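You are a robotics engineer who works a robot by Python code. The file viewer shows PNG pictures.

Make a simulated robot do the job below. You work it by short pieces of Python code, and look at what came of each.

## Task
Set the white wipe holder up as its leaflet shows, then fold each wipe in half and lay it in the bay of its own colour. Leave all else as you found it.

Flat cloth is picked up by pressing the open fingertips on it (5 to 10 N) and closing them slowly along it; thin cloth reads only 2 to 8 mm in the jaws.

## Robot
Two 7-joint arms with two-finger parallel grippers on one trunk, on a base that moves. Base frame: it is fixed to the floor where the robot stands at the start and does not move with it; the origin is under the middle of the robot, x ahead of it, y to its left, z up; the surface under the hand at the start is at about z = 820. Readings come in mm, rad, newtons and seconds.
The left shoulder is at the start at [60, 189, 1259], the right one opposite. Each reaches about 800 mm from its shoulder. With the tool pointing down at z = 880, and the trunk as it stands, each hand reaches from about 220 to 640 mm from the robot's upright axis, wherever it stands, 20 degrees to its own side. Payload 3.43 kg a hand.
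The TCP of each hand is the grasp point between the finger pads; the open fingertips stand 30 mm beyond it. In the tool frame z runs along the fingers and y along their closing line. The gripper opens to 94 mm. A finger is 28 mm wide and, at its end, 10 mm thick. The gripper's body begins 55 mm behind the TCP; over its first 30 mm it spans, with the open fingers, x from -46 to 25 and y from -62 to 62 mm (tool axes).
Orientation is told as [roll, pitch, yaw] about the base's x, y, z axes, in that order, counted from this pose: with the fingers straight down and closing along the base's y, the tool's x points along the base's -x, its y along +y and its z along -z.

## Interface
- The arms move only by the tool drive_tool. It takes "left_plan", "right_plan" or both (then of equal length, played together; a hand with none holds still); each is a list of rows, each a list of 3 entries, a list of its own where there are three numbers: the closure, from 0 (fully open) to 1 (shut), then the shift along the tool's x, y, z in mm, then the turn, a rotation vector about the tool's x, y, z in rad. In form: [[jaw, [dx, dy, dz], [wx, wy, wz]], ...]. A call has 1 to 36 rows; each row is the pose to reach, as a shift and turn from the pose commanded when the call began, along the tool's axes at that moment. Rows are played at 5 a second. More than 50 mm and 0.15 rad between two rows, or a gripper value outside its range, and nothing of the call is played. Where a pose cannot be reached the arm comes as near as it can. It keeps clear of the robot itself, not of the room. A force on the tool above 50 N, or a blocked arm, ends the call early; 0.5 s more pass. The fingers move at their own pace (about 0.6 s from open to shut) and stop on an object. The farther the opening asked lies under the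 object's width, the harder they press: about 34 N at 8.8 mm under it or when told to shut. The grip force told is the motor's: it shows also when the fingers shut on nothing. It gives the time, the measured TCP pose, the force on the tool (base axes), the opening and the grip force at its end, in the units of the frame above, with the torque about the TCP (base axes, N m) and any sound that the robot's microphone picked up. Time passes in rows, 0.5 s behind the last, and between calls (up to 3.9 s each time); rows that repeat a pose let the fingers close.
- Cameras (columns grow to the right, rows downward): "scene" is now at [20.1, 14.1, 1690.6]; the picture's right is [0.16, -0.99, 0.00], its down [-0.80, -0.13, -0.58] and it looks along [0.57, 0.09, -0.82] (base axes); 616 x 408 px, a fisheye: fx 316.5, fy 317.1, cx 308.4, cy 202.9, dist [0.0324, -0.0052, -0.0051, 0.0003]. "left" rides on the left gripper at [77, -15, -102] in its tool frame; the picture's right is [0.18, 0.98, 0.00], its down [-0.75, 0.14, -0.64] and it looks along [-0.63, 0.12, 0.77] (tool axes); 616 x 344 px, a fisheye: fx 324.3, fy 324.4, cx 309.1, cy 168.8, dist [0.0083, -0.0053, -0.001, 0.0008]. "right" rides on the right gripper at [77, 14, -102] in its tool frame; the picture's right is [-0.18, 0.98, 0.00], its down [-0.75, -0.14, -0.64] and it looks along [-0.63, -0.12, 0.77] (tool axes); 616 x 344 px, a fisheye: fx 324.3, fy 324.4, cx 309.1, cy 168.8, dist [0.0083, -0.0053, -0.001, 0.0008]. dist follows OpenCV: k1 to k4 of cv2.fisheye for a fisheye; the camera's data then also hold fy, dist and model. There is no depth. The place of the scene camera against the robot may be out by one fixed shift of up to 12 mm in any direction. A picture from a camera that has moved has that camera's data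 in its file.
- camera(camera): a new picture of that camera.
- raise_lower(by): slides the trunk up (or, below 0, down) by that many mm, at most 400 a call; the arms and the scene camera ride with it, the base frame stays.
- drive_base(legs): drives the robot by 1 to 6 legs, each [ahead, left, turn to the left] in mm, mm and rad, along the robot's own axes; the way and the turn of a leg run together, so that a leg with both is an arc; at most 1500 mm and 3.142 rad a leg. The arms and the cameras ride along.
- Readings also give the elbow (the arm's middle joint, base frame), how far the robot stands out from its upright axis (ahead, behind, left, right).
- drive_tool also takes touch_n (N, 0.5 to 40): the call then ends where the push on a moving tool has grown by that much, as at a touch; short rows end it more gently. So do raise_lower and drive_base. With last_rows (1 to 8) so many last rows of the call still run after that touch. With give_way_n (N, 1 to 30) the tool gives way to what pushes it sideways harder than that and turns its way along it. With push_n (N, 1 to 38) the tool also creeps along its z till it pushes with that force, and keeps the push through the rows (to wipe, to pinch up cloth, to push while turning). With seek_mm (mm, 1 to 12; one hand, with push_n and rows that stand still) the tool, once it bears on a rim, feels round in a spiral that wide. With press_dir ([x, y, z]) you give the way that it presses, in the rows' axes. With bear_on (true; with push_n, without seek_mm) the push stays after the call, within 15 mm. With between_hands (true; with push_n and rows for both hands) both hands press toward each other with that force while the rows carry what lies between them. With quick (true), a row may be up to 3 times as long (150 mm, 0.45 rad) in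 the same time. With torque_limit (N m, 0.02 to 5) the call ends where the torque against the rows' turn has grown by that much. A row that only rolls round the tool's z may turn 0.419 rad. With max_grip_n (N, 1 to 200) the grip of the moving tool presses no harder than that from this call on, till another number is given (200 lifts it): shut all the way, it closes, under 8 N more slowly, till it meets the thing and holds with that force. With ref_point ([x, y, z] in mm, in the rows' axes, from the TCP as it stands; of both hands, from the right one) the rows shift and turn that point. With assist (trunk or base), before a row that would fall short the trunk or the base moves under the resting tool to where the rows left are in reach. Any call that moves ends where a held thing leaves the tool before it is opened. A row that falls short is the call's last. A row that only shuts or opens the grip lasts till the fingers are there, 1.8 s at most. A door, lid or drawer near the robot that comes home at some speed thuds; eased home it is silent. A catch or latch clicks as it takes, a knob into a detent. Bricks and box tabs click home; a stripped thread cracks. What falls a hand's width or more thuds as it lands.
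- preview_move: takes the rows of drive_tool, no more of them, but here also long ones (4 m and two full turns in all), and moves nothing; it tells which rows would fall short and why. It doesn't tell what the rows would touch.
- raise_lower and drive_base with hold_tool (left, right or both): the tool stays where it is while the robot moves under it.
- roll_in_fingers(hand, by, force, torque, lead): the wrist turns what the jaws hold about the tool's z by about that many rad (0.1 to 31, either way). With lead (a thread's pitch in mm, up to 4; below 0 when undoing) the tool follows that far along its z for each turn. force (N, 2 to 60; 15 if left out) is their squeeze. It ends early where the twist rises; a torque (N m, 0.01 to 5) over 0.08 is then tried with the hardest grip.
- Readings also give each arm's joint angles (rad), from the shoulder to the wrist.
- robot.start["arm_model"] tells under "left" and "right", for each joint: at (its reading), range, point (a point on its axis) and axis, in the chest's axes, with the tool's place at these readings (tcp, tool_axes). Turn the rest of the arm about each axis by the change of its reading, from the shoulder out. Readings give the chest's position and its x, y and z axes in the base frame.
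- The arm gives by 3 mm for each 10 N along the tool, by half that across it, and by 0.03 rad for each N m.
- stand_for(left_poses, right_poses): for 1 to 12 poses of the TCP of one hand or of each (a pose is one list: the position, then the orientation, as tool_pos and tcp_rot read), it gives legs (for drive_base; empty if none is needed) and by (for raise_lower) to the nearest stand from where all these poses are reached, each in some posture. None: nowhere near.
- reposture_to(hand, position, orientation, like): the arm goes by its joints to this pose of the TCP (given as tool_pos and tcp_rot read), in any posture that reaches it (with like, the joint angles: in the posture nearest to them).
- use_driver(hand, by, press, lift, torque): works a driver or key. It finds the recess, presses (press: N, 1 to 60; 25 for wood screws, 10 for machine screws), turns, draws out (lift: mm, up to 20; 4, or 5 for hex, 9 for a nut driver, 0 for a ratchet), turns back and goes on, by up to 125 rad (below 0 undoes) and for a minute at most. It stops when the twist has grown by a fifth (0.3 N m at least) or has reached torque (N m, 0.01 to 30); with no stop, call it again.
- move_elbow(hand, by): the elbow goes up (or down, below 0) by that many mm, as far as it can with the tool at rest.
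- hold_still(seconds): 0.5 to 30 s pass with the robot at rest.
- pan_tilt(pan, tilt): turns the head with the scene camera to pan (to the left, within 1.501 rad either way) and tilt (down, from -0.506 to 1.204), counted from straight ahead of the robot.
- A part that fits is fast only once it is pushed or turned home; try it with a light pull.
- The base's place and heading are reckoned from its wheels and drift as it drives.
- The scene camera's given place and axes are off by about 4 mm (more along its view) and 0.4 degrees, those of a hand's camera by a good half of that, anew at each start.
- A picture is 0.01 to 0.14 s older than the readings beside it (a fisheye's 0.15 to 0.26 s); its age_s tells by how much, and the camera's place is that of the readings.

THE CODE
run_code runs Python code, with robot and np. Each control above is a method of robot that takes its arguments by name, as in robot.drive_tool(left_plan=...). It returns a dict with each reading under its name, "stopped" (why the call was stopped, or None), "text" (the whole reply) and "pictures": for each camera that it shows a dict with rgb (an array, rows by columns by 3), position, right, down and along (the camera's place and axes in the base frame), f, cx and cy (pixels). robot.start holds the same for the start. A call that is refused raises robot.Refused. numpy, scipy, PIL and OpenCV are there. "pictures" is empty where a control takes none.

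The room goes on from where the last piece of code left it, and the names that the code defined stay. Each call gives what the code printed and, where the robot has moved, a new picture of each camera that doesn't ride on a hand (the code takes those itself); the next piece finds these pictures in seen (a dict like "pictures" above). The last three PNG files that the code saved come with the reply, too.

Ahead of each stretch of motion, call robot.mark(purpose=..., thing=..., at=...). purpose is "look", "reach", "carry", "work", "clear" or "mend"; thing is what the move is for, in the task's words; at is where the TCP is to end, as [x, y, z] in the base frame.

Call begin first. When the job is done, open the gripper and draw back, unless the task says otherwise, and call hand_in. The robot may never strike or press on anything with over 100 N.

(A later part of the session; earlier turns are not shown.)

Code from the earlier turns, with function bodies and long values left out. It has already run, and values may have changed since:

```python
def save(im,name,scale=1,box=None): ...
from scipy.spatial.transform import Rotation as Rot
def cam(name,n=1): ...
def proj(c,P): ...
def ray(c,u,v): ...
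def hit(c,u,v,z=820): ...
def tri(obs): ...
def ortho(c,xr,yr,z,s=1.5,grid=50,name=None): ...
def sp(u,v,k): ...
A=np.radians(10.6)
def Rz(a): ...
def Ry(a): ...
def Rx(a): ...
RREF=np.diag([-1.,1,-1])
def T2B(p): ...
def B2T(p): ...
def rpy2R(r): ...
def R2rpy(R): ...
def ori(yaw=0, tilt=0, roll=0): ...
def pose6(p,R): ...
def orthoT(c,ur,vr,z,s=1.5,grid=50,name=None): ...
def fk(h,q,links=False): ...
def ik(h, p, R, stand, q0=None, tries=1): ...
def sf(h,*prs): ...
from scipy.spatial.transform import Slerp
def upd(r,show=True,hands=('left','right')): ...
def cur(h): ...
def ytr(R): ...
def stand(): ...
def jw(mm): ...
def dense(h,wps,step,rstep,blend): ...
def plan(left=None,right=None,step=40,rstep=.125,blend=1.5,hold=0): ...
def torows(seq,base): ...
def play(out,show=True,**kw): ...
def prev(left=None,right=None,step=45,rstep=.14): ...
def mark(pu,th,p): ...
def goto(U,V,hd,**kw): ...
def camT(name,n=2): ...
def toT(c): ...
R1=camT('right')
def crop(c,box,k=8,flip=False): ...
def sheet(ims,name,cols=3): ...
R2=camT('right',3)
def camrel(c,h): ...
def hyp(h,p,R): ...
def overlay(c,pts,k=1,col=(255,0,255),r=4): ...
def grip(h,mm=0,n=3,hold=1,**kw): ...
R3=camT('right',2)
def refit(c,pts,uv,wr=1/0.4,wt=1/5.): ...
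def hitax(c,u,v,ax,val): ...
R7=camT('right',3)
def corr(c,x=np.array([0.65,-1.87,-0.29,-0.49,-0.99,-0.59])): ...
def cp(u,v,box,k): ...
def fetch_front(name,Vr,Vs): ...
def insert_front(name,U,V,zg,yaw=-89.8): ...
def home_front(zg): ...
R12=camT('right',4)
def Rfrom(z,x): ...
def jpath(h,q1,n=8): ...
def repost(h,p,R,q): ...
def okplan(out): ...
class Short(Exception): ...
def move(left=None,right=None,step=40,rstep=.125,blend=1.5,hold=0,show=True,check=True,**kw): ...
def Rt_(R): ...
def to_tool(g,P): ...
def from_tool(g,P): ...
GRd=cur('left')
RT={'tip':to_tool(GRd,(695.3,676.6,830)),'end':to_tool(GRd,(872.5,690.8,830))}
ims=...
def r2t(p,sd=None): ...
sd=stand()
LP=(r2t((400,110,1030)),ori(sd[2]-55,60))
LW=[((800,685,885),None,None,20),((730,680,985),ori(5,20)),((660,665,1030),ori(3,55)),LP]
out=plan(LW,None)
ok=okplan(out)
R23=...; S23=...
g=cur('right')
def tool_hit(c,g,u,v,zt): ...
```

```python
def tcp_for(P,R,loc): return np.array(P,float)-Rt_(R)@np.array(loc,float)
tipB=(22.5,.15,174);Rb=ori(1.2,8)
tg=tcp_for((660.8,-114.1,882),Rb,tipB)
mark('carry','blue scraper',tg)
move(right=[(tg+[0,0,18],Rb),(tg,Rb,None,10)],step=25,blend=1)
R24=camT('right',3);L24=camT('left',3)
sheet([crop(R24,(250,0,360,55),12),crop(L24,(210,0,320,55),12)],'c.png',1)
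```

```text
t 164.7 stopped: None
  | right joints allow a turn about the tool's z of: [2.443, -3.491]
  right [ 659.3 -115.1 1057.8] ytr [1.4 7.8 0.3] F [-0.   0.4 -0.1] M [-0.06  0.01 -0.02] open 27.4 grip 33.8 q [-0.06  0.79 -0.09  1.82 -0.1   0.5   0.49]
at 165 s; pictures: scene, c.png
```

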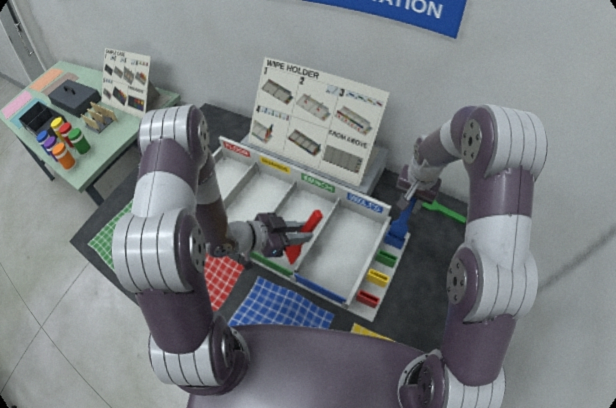

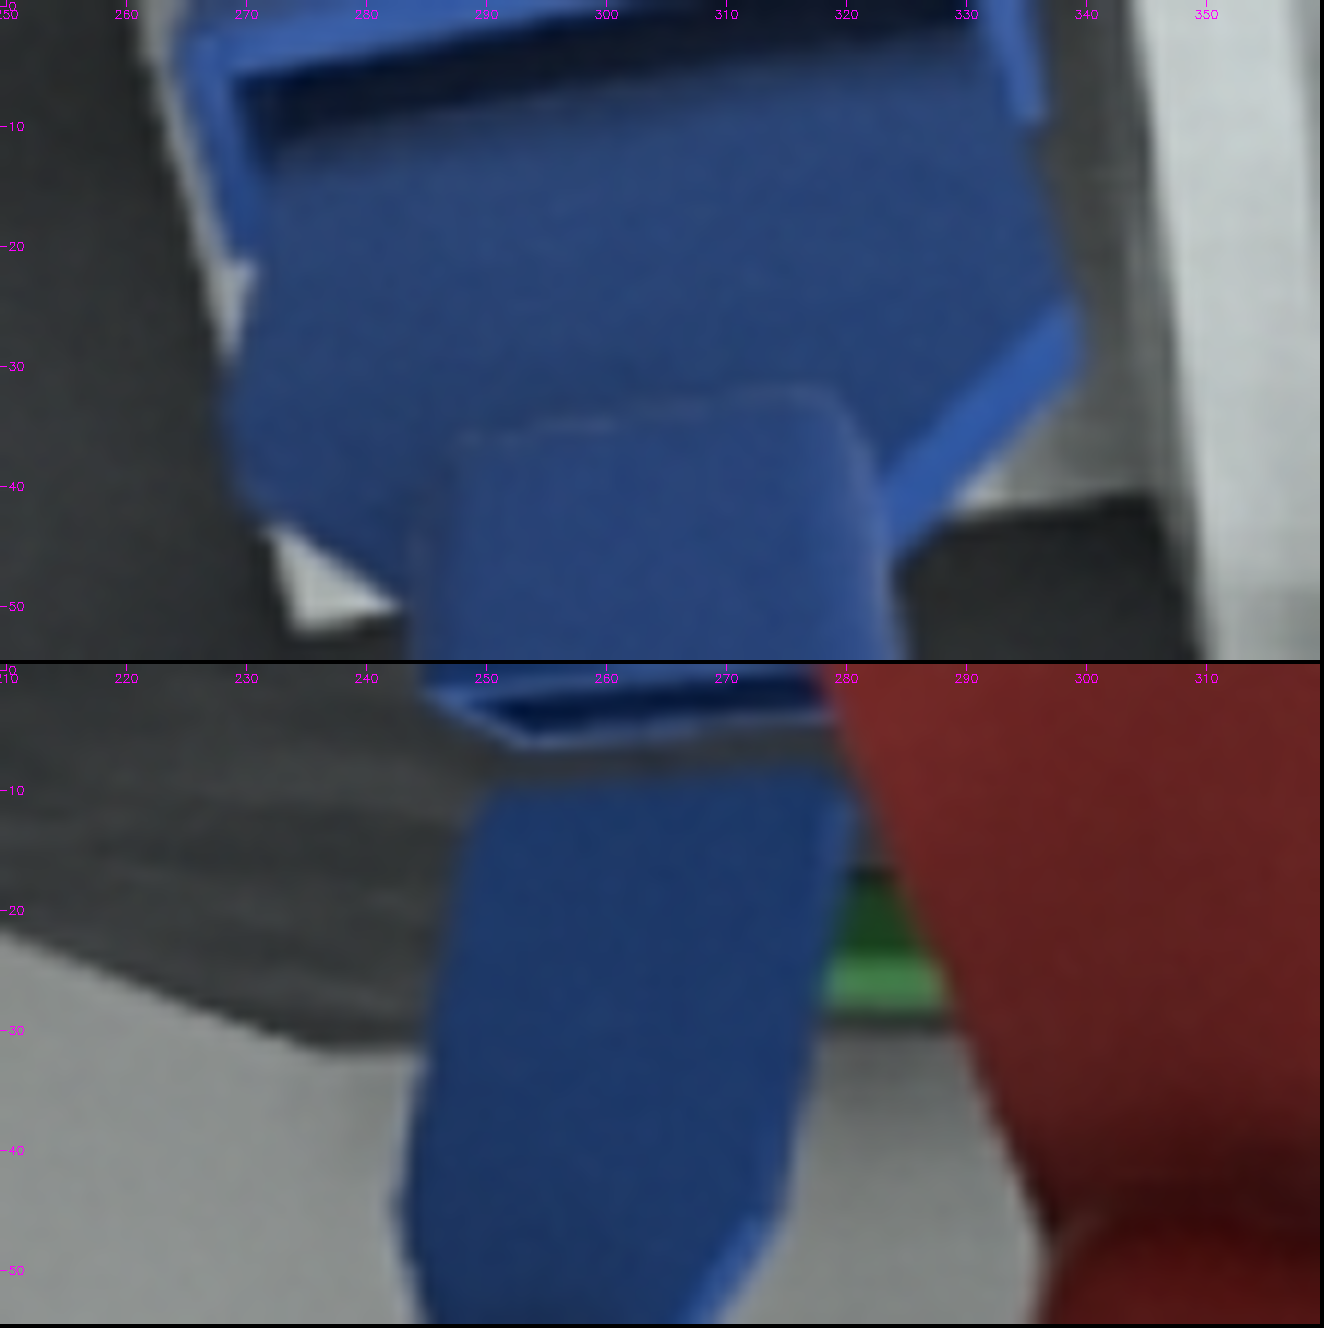

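```python
a=hit(R24,268.7,21.5,872);b=hit(R24,336.6,9.6,872);print(a,b,np.degrees(np.arctan2(a[0]-b[0],b[1]-a[1])))
cen=(a+b)/2-[9.5,0,0];tip=from_tool(cur('right'),tipB);print(cen,tip)
d=cen-tip;d[2]=0
p,R=cur('right');mark('work','blue scraper',p+d-[0,0,54])
r=move(right=[(p+d+[0,0,-5],R,None,4),(p+d+[0,0,-62],R)],step=5,blend=.3,touch_n=6)
print(from_tool(cur('right'),tipB))
R25=camT('right',2);sheet([crop(R25,(240,0,370,80),8)],'c.png',1)
```

```text
[ 670.72533488 -147.32788748  872.        ] [669.78537929 -86.63516297 872.        ] 0.8872757533656457
[ 660.75535709 -116.98152523  872.        ] [ 660.5429259  -114.0863393   882.35899551]
t 168.1 stopped: stopped in row 14 (right hand): the force on the tool changed by as much as was asked; the commanded pose now lies on the row's line, as far along as the tool got
  | right joints allow a turn about the tool's z of: [2.443, -3.491] | stopped in row 14 (right hand): the force on the tool changed by as much as was asked; the commanded pose now lies on the row's line, as far along as the tool got
  right [ 660.1 -118.7 1001.7] ytr [1.4 7.9 0.2] F [0.1 0.5 0.1] M [-0.06  0.   -0.02] open 27.4 grip 33.5 q [-0.06  0.9  -0.03  1.78 -0.13  0.37  0.52]
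[ 661.76642212 -117.7727519   826.26101923]
at 168 s; pictures: scene, c.png
```

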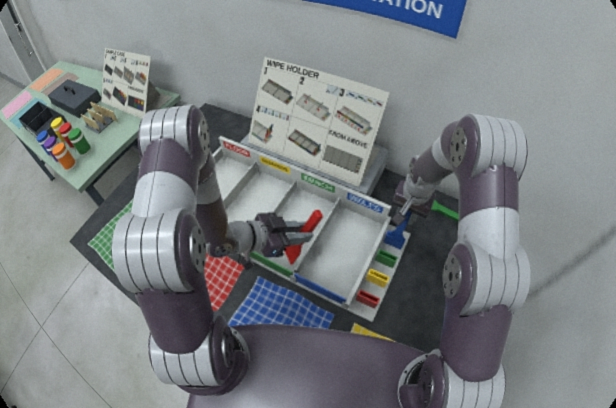

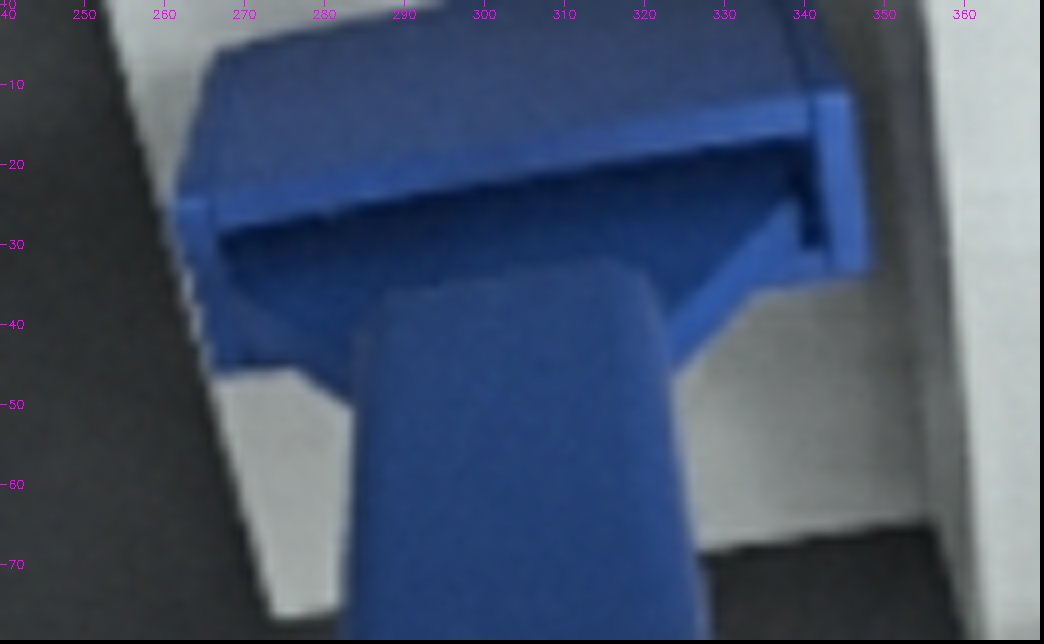

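```python
sd=stand()
for dz in (0,-50,-80):
  for roll in (8,10,12,14,16):
    R=ori(-94.6,0,roll);tg=tcp_for((860.5+2,-294,822+27*np.sin(np.radians(roll))),R,(0,0,30))
    print(dz,roll,np.round(tg),ik('right',tg,R,(sd[0],sd[1],sd[2],sd[3]+dz),q0=[.4,1.4,0,.8,0,.8,1.6]))
RH0=ori(1,90)
for dz in (0,-50): print(ik('right',(568,-118,984),RH0,(sd[0],sd[1],sd[2],sd[3]+dz),q0=[-.5,.6,.8,1.6,.5,-1.5,0]))
```

```text
0 8 [ 858. -294.  855.] (np.float64(18.1), array([ 0.35,  1.9 , -0.22,  0.34, -0.02,  0.92,  1.67]))
0 10 [ 857. -294.  856.] (np.float64(12.6), array([ 0.35,  1.9 , -0.22,  0.34, -0.02,  0.9 ,  1.67]))
0 12 [ 856. -293.  857.] (np.float64(7.1), array([ 0.35,  1.9 , -0.22,  0.34, -0.03,  0.88,  1.68]))
0 14 [ 855. -293.  858.] (np.float64(1.7), array([ 0.35,  1.9 , -0.22,  0.34, -0.03,  0.86,  1.68]))
0 16 [ 854. -293.  858.] (np.float64(0.0), array([ 0.35,  1.74, -0.09,  0.52, -0.04,  0.7 ,  1.69]))
-50 8 [ 858. -294.  855.] (np.float64(9.5), array([ 0.35,  1.73, -0.22,  0.52, -0.02,  0.93,  1.67]))
-50 10 [ 857. -294.  856.] (np.float64(3.4), array([ 0.35,  1.75, -0.22,  0.5 , -0.02,  0.93,  1.67]))
-50 12 [ 856. -293.  857.] (np.float64(0.0), array([ 0.35,  1.65, -0.11,  0.53, -0.03,  0.86,  1.68]))
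-50 14 [ 855. -293.  858.] (np.float64(0.0), array([ 0.35,  1.56, -0.05,  0.65, -0.03,  0.74,  1.69]))
-50 16 [ 854. -293.  858.] (np.float64(0.0), array([ 0.35,  1.49,  0.  ,  0.72, -0.04,  0.64,  1.7 ]))
-80 8 [ 858. -294.  855.] (np.float64(7.4), array([ 0.35,  1.64, -0.22,  0.62, -0.02,  0.93,  1.67]))
-80 10 [ 857. -294.  856.] (np.float64(1.1), array([ 0.35,  1.64, -0.22,  0.6 , -0.02,  0.93,  1.67]))
-80 12 [ 856. -293.  857.] (np.float64(0.0), array([ 0.35,  1.52, -0.07,  0.65, -0.03,  0.84,  1.68]))
-80 14 [ 855. -293.  858.] (np.float64(0.0), array([ 0.35,  1.45, -0.02,  0.73, -0.03,  0.74,  1.69]))
-80 16 [ 854. -293.  858.] (np.float64(0.0), array([ 0.35,  1.39,  0.02,  0.8 , -0.04,  0.65,  1.7 ]))
(np.float64(0.0), array([-0.61,  0.96,  0.99,  1.51,  0.97, -1.76,  0.26]))
(np.float64(0.0), array([-0.61,  0.74,  1.03,  1.66,  0.97, -1.74,  0.24]))
at 168 s; pictures: none, as the robot has not moved
```

```python
p,R=cur('right');Rg=ori(-94.6,0,12)
mark('reach','green scraper',(845,-293,955))
RW=[(p+[0,0,.5],R,46,.3),(p+[-8,0,62],R,46,25),((760,-270,1050),ori(-55,4,8),40),((842,-293,960),Rg,38)]
move(right=RW,blend=1.2)
R26=camT('right',3);save(R26,'r.png',2)
ortho(R26,(810,920),(-340,-120),837,5,10,name='o.png')
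```

```text
t 172.9 stopped: None
  | right joints allow a turn about the tool's z of: [1.222, -4.712]
  right [ 841.6 -292.6  961.1] ytr [-94.5   0.2  12. ] F [-0.   0.5  0.5] M [-0.06  0.01 -0.03] open 40.0 grip 0.2 q [ 0.35  1.41 -0.16  0.95 -0.03  0.73  1.68]
at 173 s; pictures: scene, r.png, o.png
```

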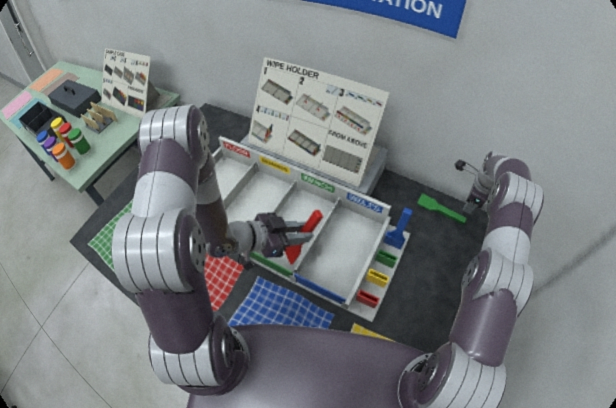

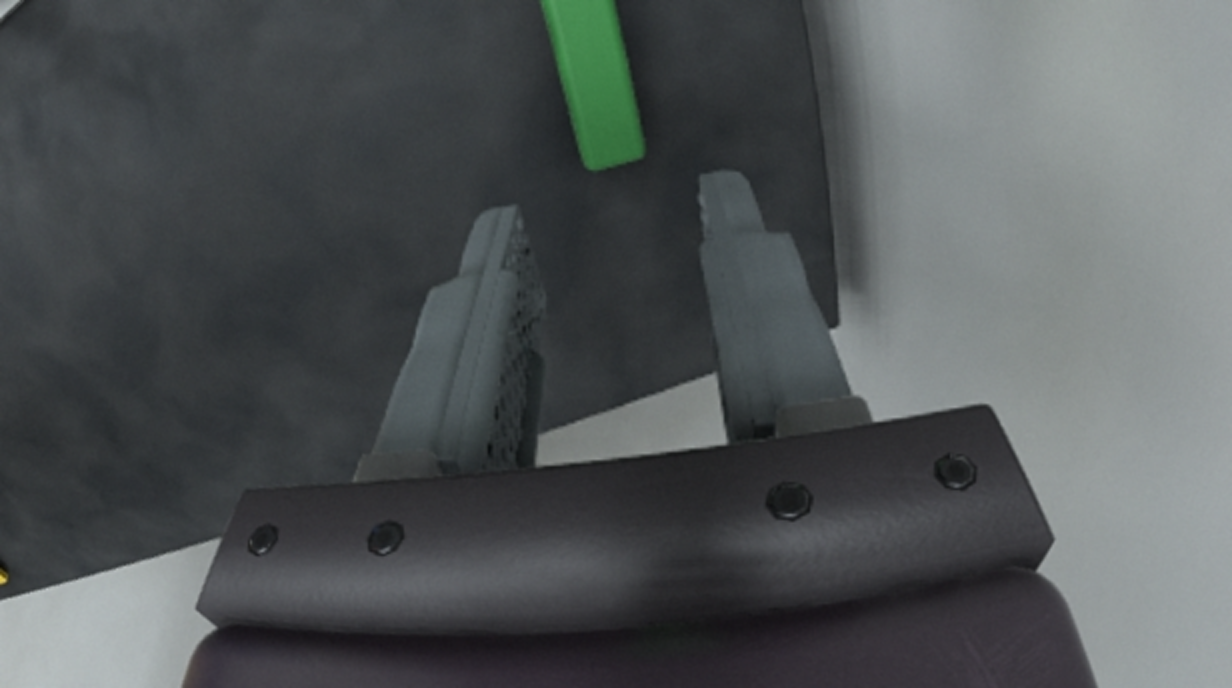

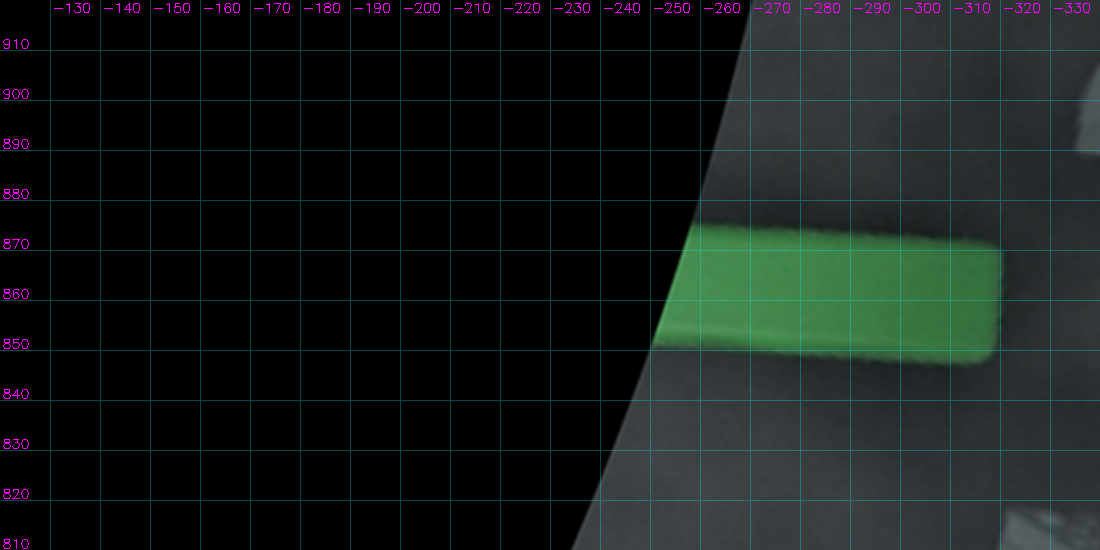

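```python
Rg=ori(-93.7,0,12);tg=tcp_for((862,-296,827),Rg,(0,0,30));print(tg)
mark('reach','green scraper',tg)
upd(robot.raise_lower(by=-60,hold_tool='left'));print(stand())
R27=camT('right',2)
move(right=[(tg+[-2,0,14],Rg,36)],step=15,blend=.8)
R28=camT('right',2);sheet([R27['rgb'],R28['rgb']],'c.png',2)
ortho(R28,(810,920),(-340,-220),837,6,10,name='o.png')
```

```text
[ 855.7756503  -295.59748936  856.34442802]
t 174.5 stopped: None
  left [ 452.9  101.9 1028.1] ytr [-34.4  59.8   0.1] F [-0.2 -0.4 -0.9] M [ 0.07 -0.03  0.13] open 22.9 grip 34.3 q [ 0.27  0.39  0.58  2.18 -1.23 -1.05 -0.  ]
  right [ 841.7 -292.4  901. ] ytr [-94.5   0.2  12. ] F [0.1 0.6 0.6] M [-0.07  0.04 -0.03] open 40.0 grip 0.0 q [ 0.35  1.39 -0.11  0.92 -0.03  0.73  1.68]
(np.float64(119.8416318773144), np.float64(-139.72946456986895), np.float64(20.68349561414295), 1193.0)
t 175.6 stopped: None
  | right joints allow a turn about the tool's z of: [1.222, -4.538]
  right [ 853.4 -295.9  869.9] ytr [-94.   -0.1  12. ] F [0.2 0.6 0.7] M [-0.07  0.04 -0.03] open 37.0 grip 0.0 q [ 0.36  1.56 -0.15  0.71 -0.02  0.81  1.66]
at 176 s; pictures: scene, c.png, o.png
```

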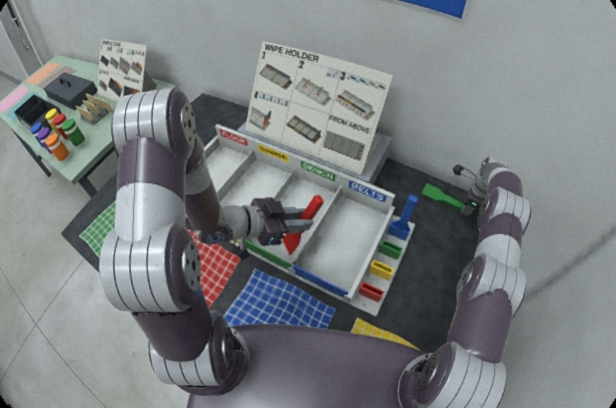

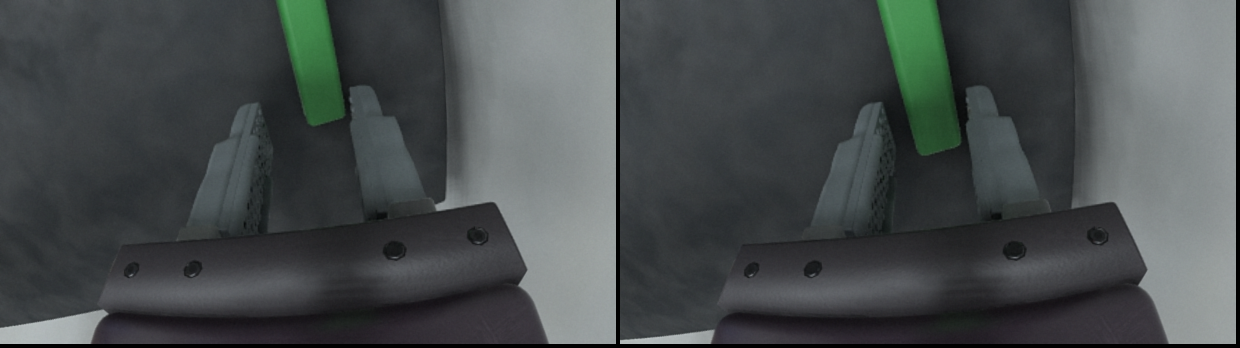

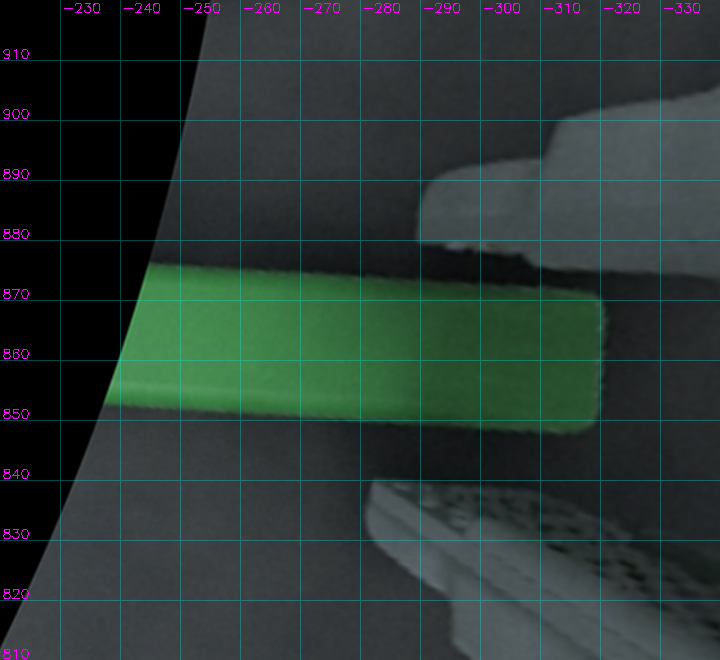

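```python
move(right=[(tg+[-.5,0,-4],Rg,36)],step=4,blend=.2,touch_n=3)
grip('right',0,n=4,hold=1);GGr=cur('right')
R29=camT('right',2);save(R29,'r.png',2)
```

```text
t 177.2 stopped: stopped in row 5 (right hand): the force on the tool changed by as much as was asked; the commanded pose now lies on the row's line, as far along as the tool got
  | right joints allow a turn about the tool's z of: [1.222, -4.538] | stopped in row 5 (right hand): the force on the tool changed by as much as was asked; the commanded pose now lies on the row's line, as far along as the tool got
  right [ 854.8 -295.1  857.2] ytr [-94.   -0.   11.8] F [-0.8  0.4  2. ] M [-0.07  0.07 -0.02] open 37.0 grip 0.3 q [ 0.36  1.64 -0.17  0.62 -0.02  0.84  1.66]
t 178.9 stopped: None
  | right joints allow a turn about the tool's z of: [1.222, -4.538]
  right [ 855.7 -295.1  858. ] ytr [-93.6   0.2  11.9] F [-0.2 -0.5  2.7] M [-0.04  0.05 -0.01] open 24.4 grip 32.4 q [ 0.36  1.64 -0.17  0.61 -0.02  0.85  1.65]
at 179 s; pictures: scene, r.png
```

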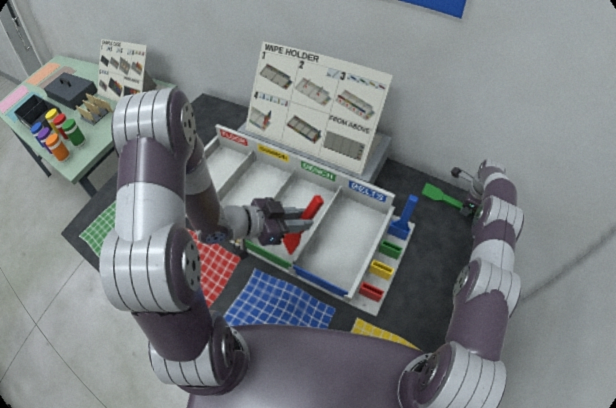

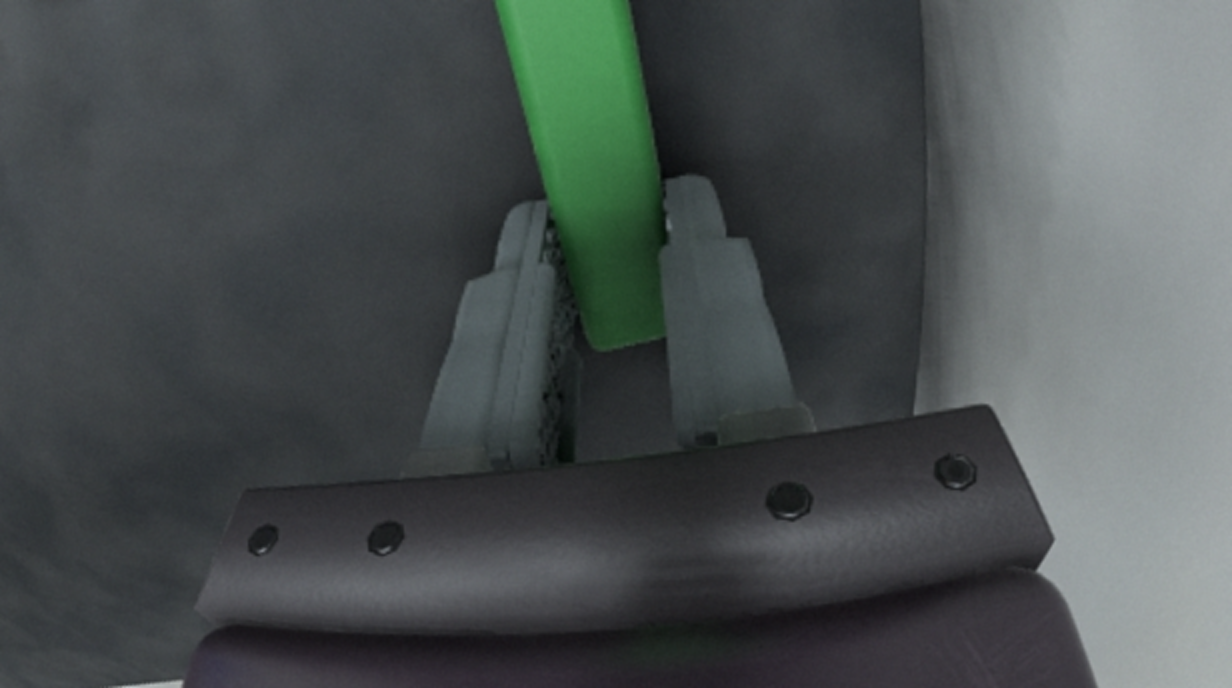

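```python
def ori2(tilt,spin,az=0): return Rz(A+np.radians(az))@Ry(-np.radians(tilt))@Rz(np.radians(spin))@RREF
p,R=cur('right');mark('carry','green scraper',(568,-118,1045))
move(right=[(p+[-15,0,45],R)],step=15,blend=1)
R30=camT('right',2);sheet([R29['rgb'],R30['rgb']],'c.png',2)
GW=[((760,-297,990),ori2(25,-60)),((670,-297,1040),ori2(60,-20)),((620,-270,1050),ori2(85,0)),((566,-170,1050),ori2(90,0,1)),((566,-118,1046),ori2(90,0,1),None,25)]
out=plan(None,GW);print(okplan(out),len(out['right']))
for p_,R_,j in out['right']: print(np.round(p_),np.round(from_tool((p_,R_),(155,0,26))))
```

```text
t 180.3 stopped: None
  | right joints allow a turn about the tool's z of: [1.222, -4.538]
  right [ 840.6 -295.5  902.5] ytr [-93.6  -0.1  11.7] F [ 0.1  0.7 -0.1] M [-0.11  0.03 -0.04] open 23.3 grip 29.3 q [ 0.36  1.38 -0.09  0.92 -0.02  0.73  1.65]
PREVIEW: right hand would fall short: row 10, 11, 12, 13, 14, 15, 16, 17, 18, 19, 20, 21, 22, 23, 24 (row 10: joint 3 at its end (1 is at the shoulder); short by 4.0 mm and 0.035 rad; another posture of the arm reaches the last pose; with assist the robot looks for a place from which the rows are in reach)
False 24
[ 835. -296.  908.] [ 845. -141.  882.]
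[ 822. -296.  923.] [ 818. -142.  892.]
[ 806. -296.  940.] [ 787. -145.  903.]
[ 790. -296.  957.] [ 757. -149.  914.]
[ 775. -297.  974.] [ 728. -155.  924.]
[ 760. -297.  988.] [ 702. -163.  930.]
[ 748. -297.  997.] [ 684. -171.  927.]
[ 736. -297. 1003.] [ 670. -181.  921.]
[ 724. -297. 1010.] [ 657. -191.  915.]
[ 712. -297. 1017.] [ 646. -202.  911.]
[ 700. -297. 1023.] [ 637. -213.  906.]
[ 688. -297. 1030.] [ 629. -225.  903.]
[ 676. -297. 1036.] [ 623. -237.  901.]
[ 665. -294. 1041.] [ 621. -246.  898.]
[ 654. -288. 1043.] [ 622. -252.  894.]
[ 643. -283. 1045.] [ 625. -258.  891.]
[ 632. -277. 1048.] [ 628. -264.  891.]
[ 620. -267. 1049.] [ 629. -263.  892.]
[ 604. -241. 1050.] [ 621. -241.  894.]
[ 586. -207. 1050.] [ 607. -206.  894.]
[ 571. -174. 1050.] [ 596. -174.  894.]
[ 566. -148. 1048.] [ 592. -147.  893.]
[ 566. -126. 1047.] [ 592. -126.  892.]
[ 566. -118. 1046.] [ 592. -118.  891.]
at 180 s; pictures: scene, c.png
```

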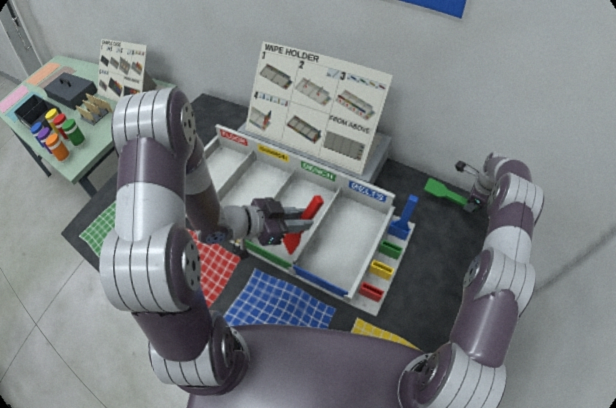

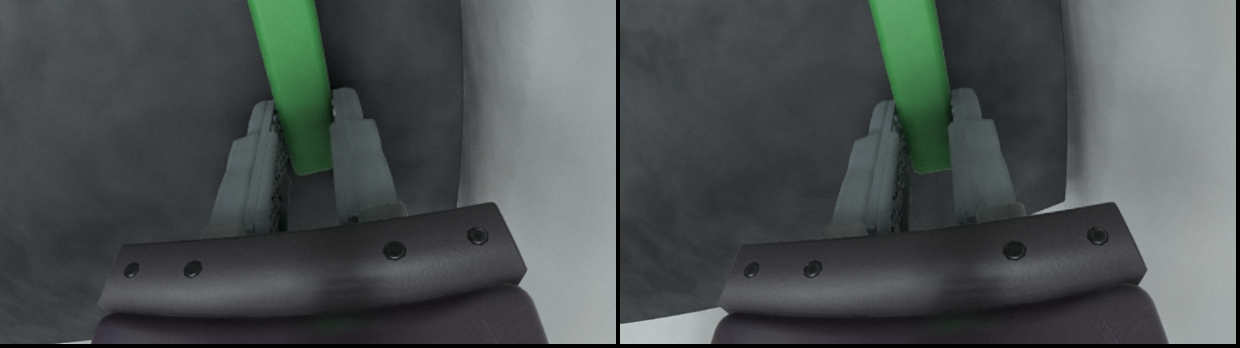

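```python
from scipy.interpolate import PchipInterpolator
def curve(keys,n,jaw):
    # keys: rows of (t,U,V,z,tilt,spin,az)
    K=np.array(keys,float);f=PchipInterpolator(K[:,0],K[:,1:]);out=[]
    for i in range(n):
        v=f(K[-1,0]*(i+1)/n);out.append((v[:3],ori2(*v[3:]),jaw))
    return out
def maxstep(h,seq):
    s=[cur(h)]+[(a,b) for a,b,_ in seq]
    return max(np.linalg.norm(s[i+1][0]-s[i][0]) for i in range(len(s)-1)),max(Rot.from_matrix(s[i+1][1]@s[i][1].T).magnitude() for i in range(len(s)-1))
p,R=cur('right')
keys=[(0,*p,11.7,-90,-3.6),(4,805,-296,965,17,-68,0),(9,750,-296,1015,36,-38,0),(14,690,-296,1045,62,-12,0),(18,630,-275,1052,84,0,0),(22,570,-165,1050,90,0,1),(24.5,566,-118,1046,90,0,1)]
seq=curve(keys,25,1.);print(maxstep('right',seq),okplan({'right':seq}))
for p_,R_,j in seq[::2]: print(np.round(p_),np.round(from_tool((p_,R_),(155,0,26))))
```

```text
(np.float64(37.03251606296769), 0.1311213225723731) True
[ 833. -296.  920.] [ 831. -141.  891.]
[ 815. -296.  951.] [ 782. -147.  915.]
[ 796. -296.  976.] [ 737. -158.  928.]
[ 775. -296.  997.] [ 698. -176.  929.]
[ 752. -296. 1014.] [ 669. -198.  923.]
[ 730. -296. 1028.] [ 650. -224.  913.]
[ 706. -296. 1040.] [ 643. -250.  904.]
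[ 680. -295. 1047.] [ 642. -270.  896.]
[ 651. -286. 1051.] [ 645. -280.  894.]
[ 620. -266. 1052.] [ 633. -266.  895.]
[ 584. -207. 1051.] [ 607. -207.  896.]
[ 569. -153. 1049.] [ 595. -153.  894.]
[ 566. -118. 1046.] [ 592. -118.  891.]
at 180 s; pictures: scene
```

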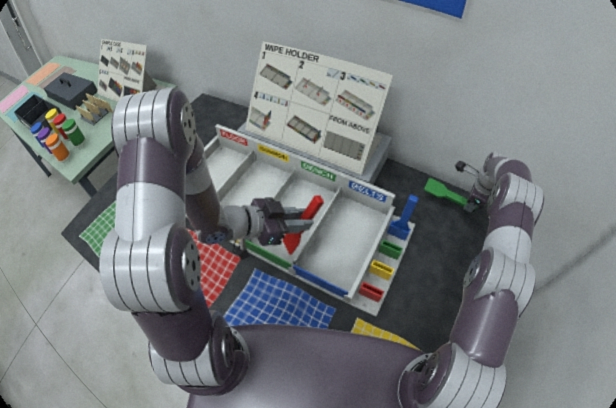

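```python
pl,Rl=cur('left');sl=Slerp([0,1],Rot.from_matrix([Rl,ori(-34,46)]))
seqL=[(pl+np.array([-5,0,-15])*min(1,(i+1)/10),sl(min(1,(i+1)/10)).as_matrix(),1.) for i in range(25)]
out={'left':seqL,'right':seq}
if okplan(out):
    play(out)
    L31=camT('left',3);S31=camT('scene',6);R31=camT('right',2)
    save(L31,'l.png',2);save(S31,'s.png',8,(330,180,450,320));save(R31,'r.png',1)
```

```text
t 186.4 stopped: None
  | left joints allow a turn about the tool's z of: [3.491, -2.967] | right joints allow a turn about the tool's z of: [2.967, -3.316]
  left [ 447.3  103.6 1013.3] ytr [-34.2  46.1   0.1] F [-0.2 -0.5 -0.3] M [0.11 0.02 0.12] open 22.9 grip 34.2 q [ 0.17  0.34  0.48  2.23 -1.2  -0.77  0.11]
  right [ 565.5 -118.  1043.9] ytr [ 143.2   89.8 -142.2] F [0.6 2.1 1.6] M [ 0.04  0.32 -0.32] open 22.9 grip 27.6 q [-0.6   0.57  0.84  2.    0.96 -1.73  0.22]
at 186 s; pictures: scene, l.png, s.png, r.png
```

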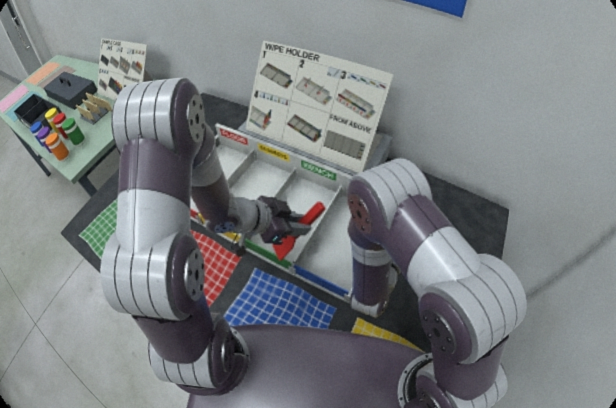

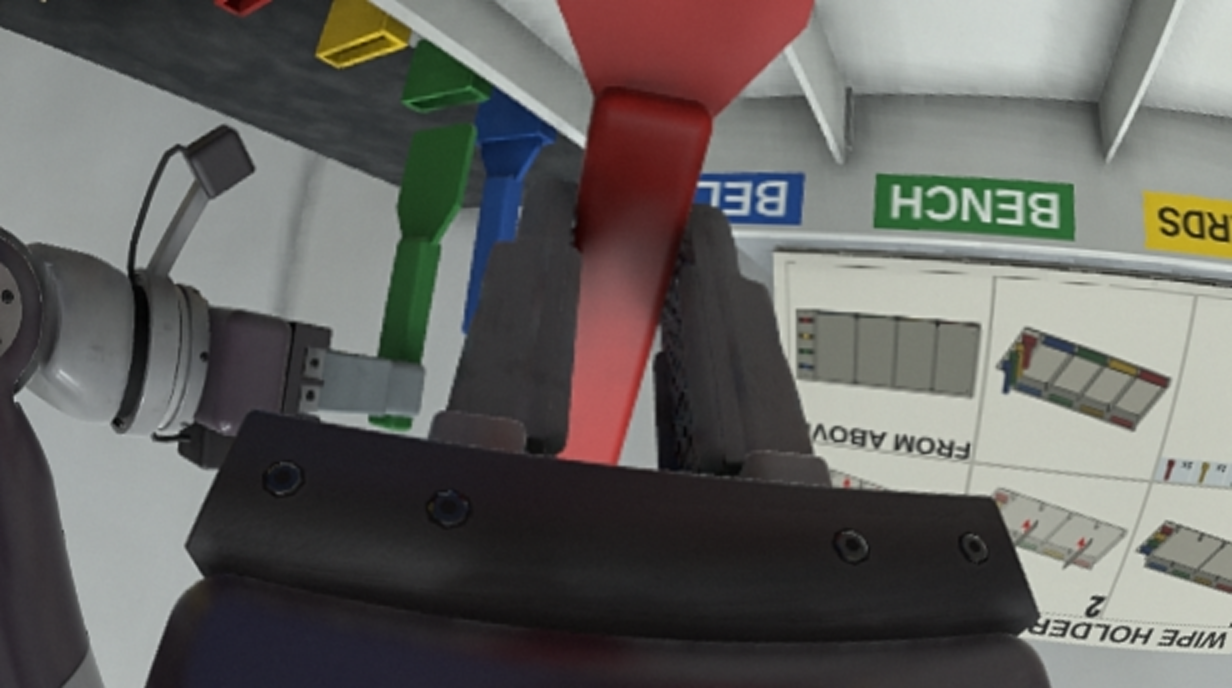

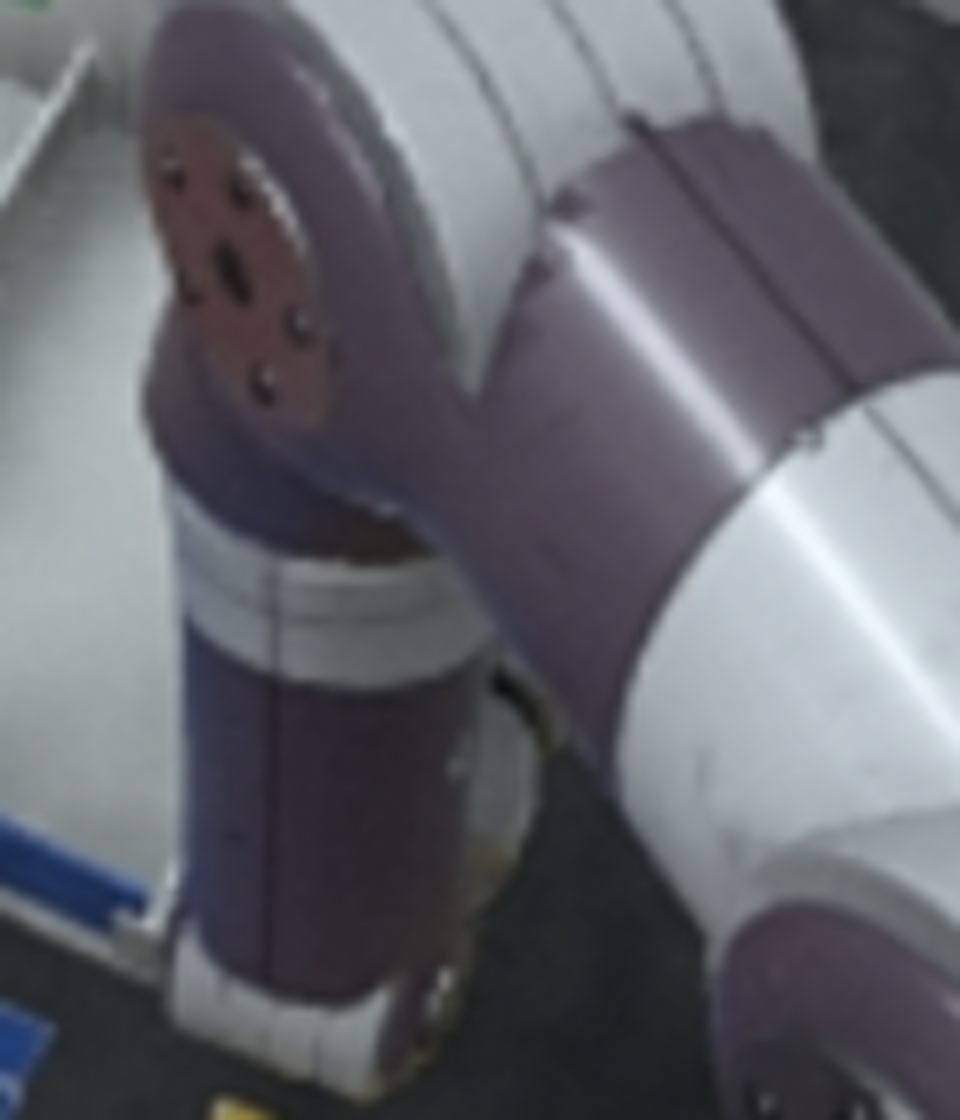

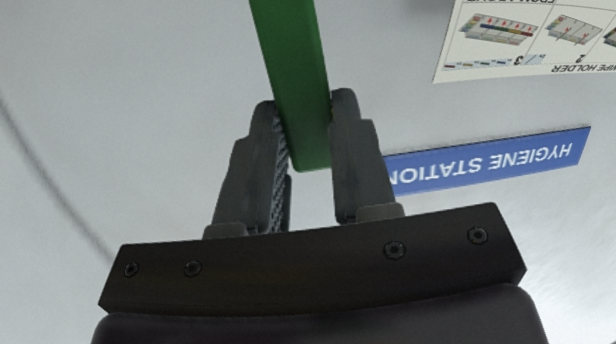

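```python
sheet([crop(L31,(190,25,260,130),10),crop(L31,(70,45,140,150),10)],'c.png',2)
g=cur('right')
print('cam low',hitax(L31,*sp(226,124,2),1,-104),hitax(L31,*sp(255,170,2),1,-104),R31['position'])
mouth=np.array([(590.5+a,-118.5+b,872) for a,b in[(-9.5,-30.5),(9.5,-30.5),(9.5,30.5),(-9.5,30.5)]])
print(np.round(proj(L31,mouth),1))
print(np.round(proj(L31,np.array([from_tool(g,(155,y,25)) for y in(-25,25)]+[from_tool(g,(105,y,25)) for y in(-25,25)])),1))
```

```text
cam low [ 455.67730919 -104.          941.30955892] [ 476.57519369 -104.          956.27206856] [ 463.09169886 -104.97775215  967.4       ]
[[193.9  50.7]
 [204.   56.3]
 [239.6  49.9]
 [229.5  43.2]]
[[199.8  65.3]
 [228.6  60.1]
 [191.5 103. ]
 [220.2 100.7]]
at 186 s; pictures: c.png
```

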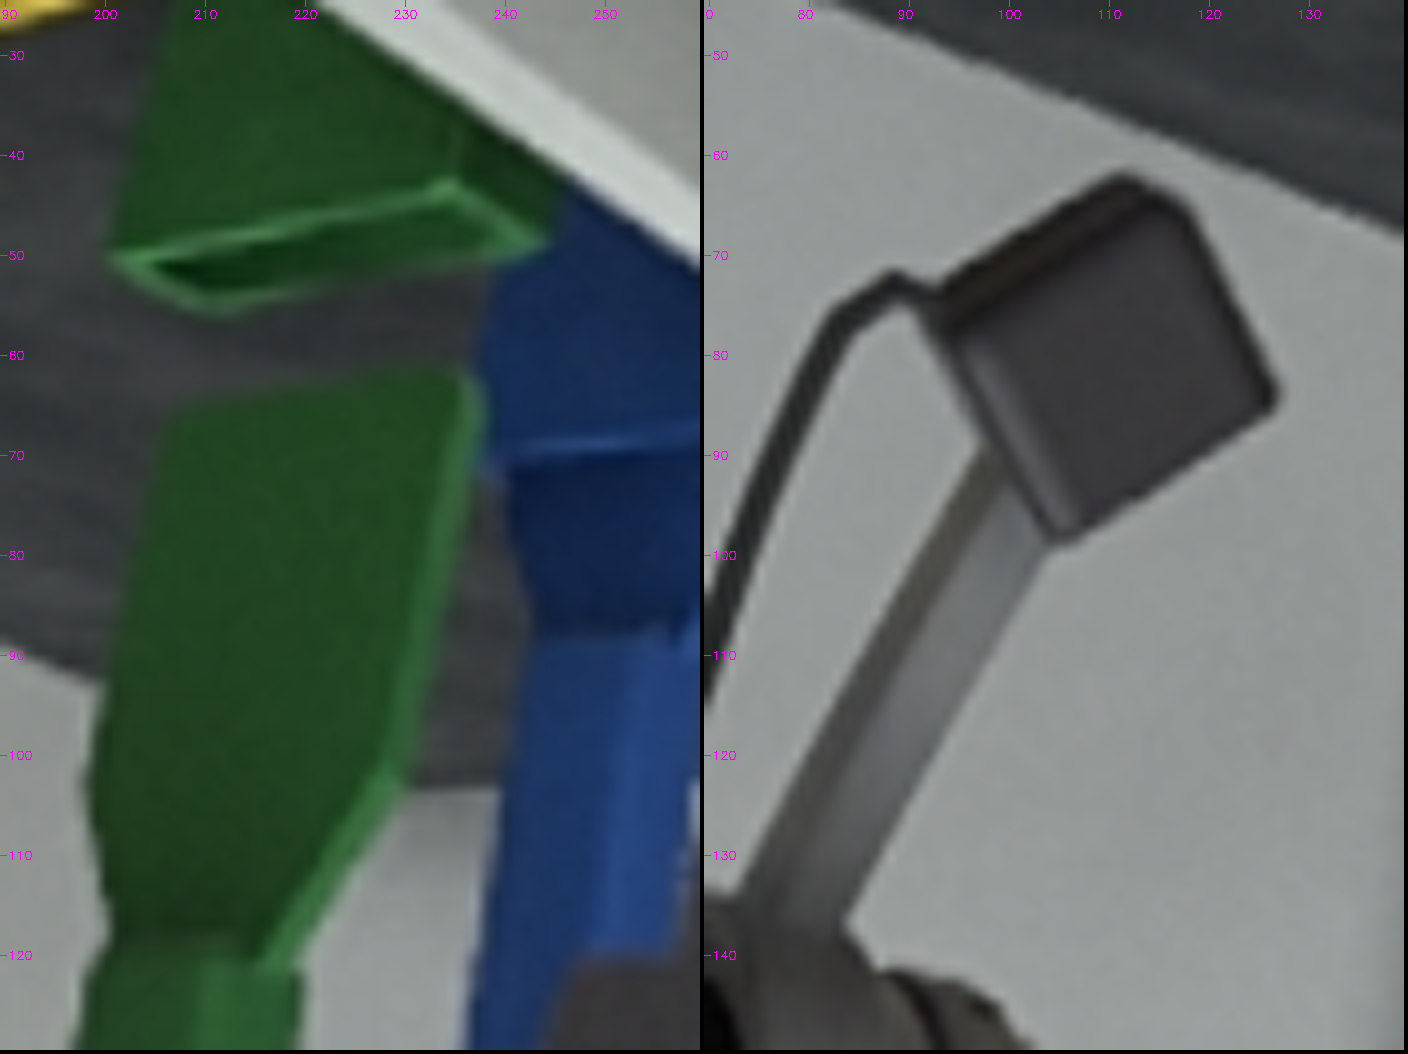

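```python
p,R=cur('right');mark('work','green scraper',p-[0,0,62])
r=move(right=[(p+[-.5,-.5,-10],R,None,8),(p+[-.5,-.5,-68],R)],step=5,blend=.3,touch_n=4)
print(from_tool(cur('right'),(155,0,25)))
L32=camT('left',3);sheet([crop(L32,(60,0,280,200),5)],'c.png',2)
```

```text
t 188.0 stopped: stopped in row 5 (right hand): the force on the tool changed by as much as was asked; the commanded pose now lies on the row's line, as far along as the tool got
  | right joints allow a turn about the tool's z of: [2.967, -3.316] | stopped in row 5 (right hand): the force on the tool changed by as much as was asked; the commanded pose now lies on the row's line, as far along as the tool got
  right [ 564.4 -118.5 1027.4] ytr [ 135.    89.8 -134. ] F [0.4 2.1 2. ] M [ 0.04  0.28 -0.33] open 22.9 grip 28.6 q [-0.6   0.63  0.86  1.94  0.97 -1.74  0.24]
[ 589.83664067 -118.5408474   872.4670632 ]
at 188 s; pictures: scene, c.png
```

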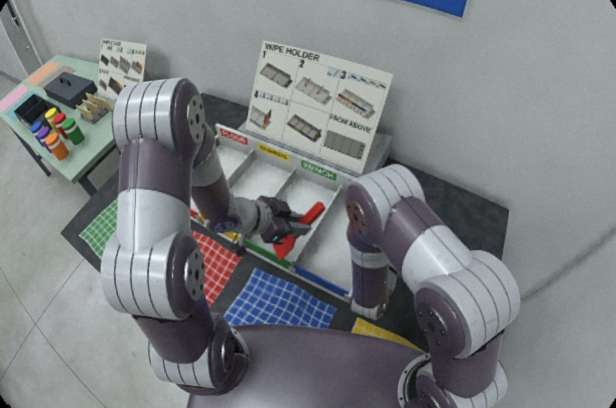

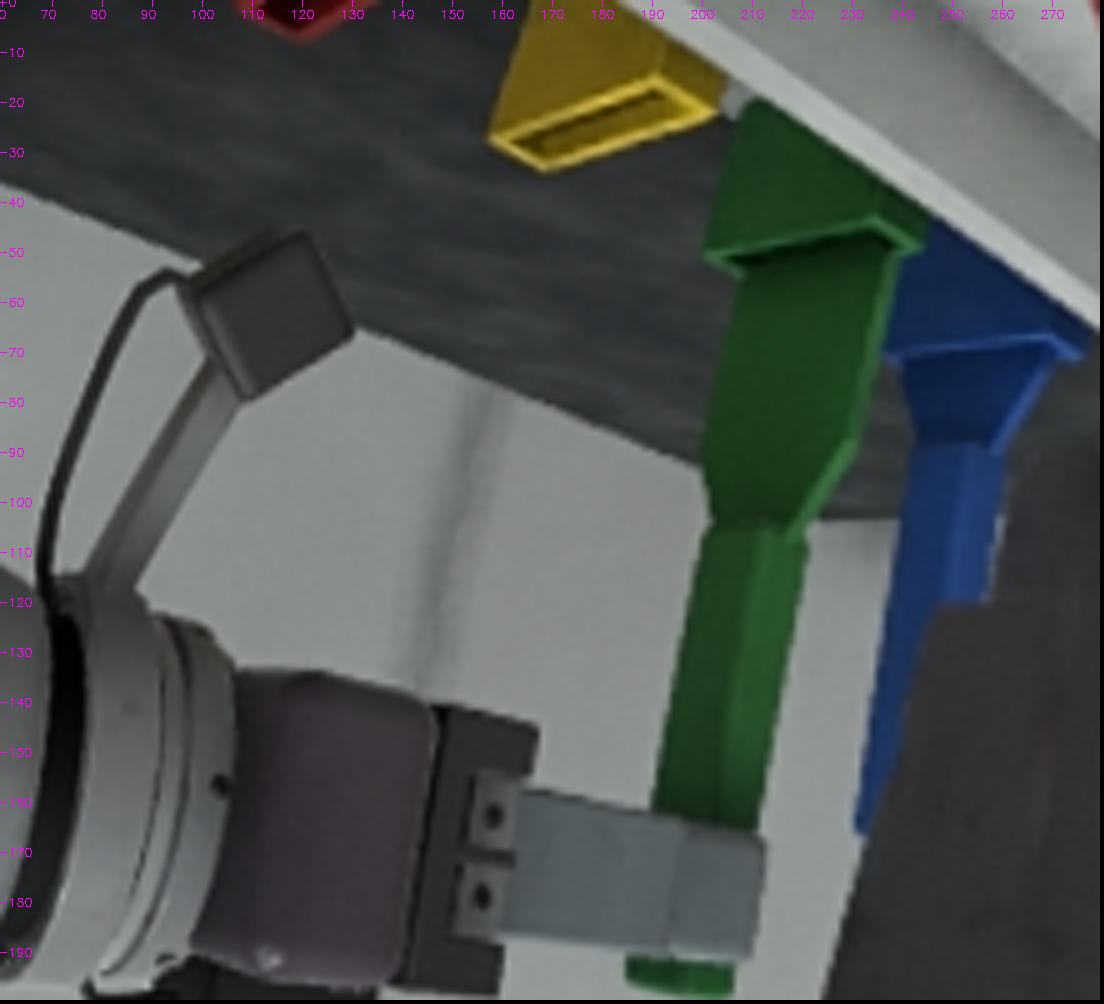

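```python
L32=camT('left',8)
def enh(a,g=2.): return np.clip(a.astype(float)*g,0,255).astype(np.uint8)
c=dict(L32);c['rgb']=enh(L32['rgb']);c0=dict(L31);c0['rgb']=enh(L31['rgb'])
sheet([crop(c,(194,34,252,72),20),crop(c0,(194,34,252,72),20)],'c.png',1)
```

```text
at 188 s; pictures: c.png
```

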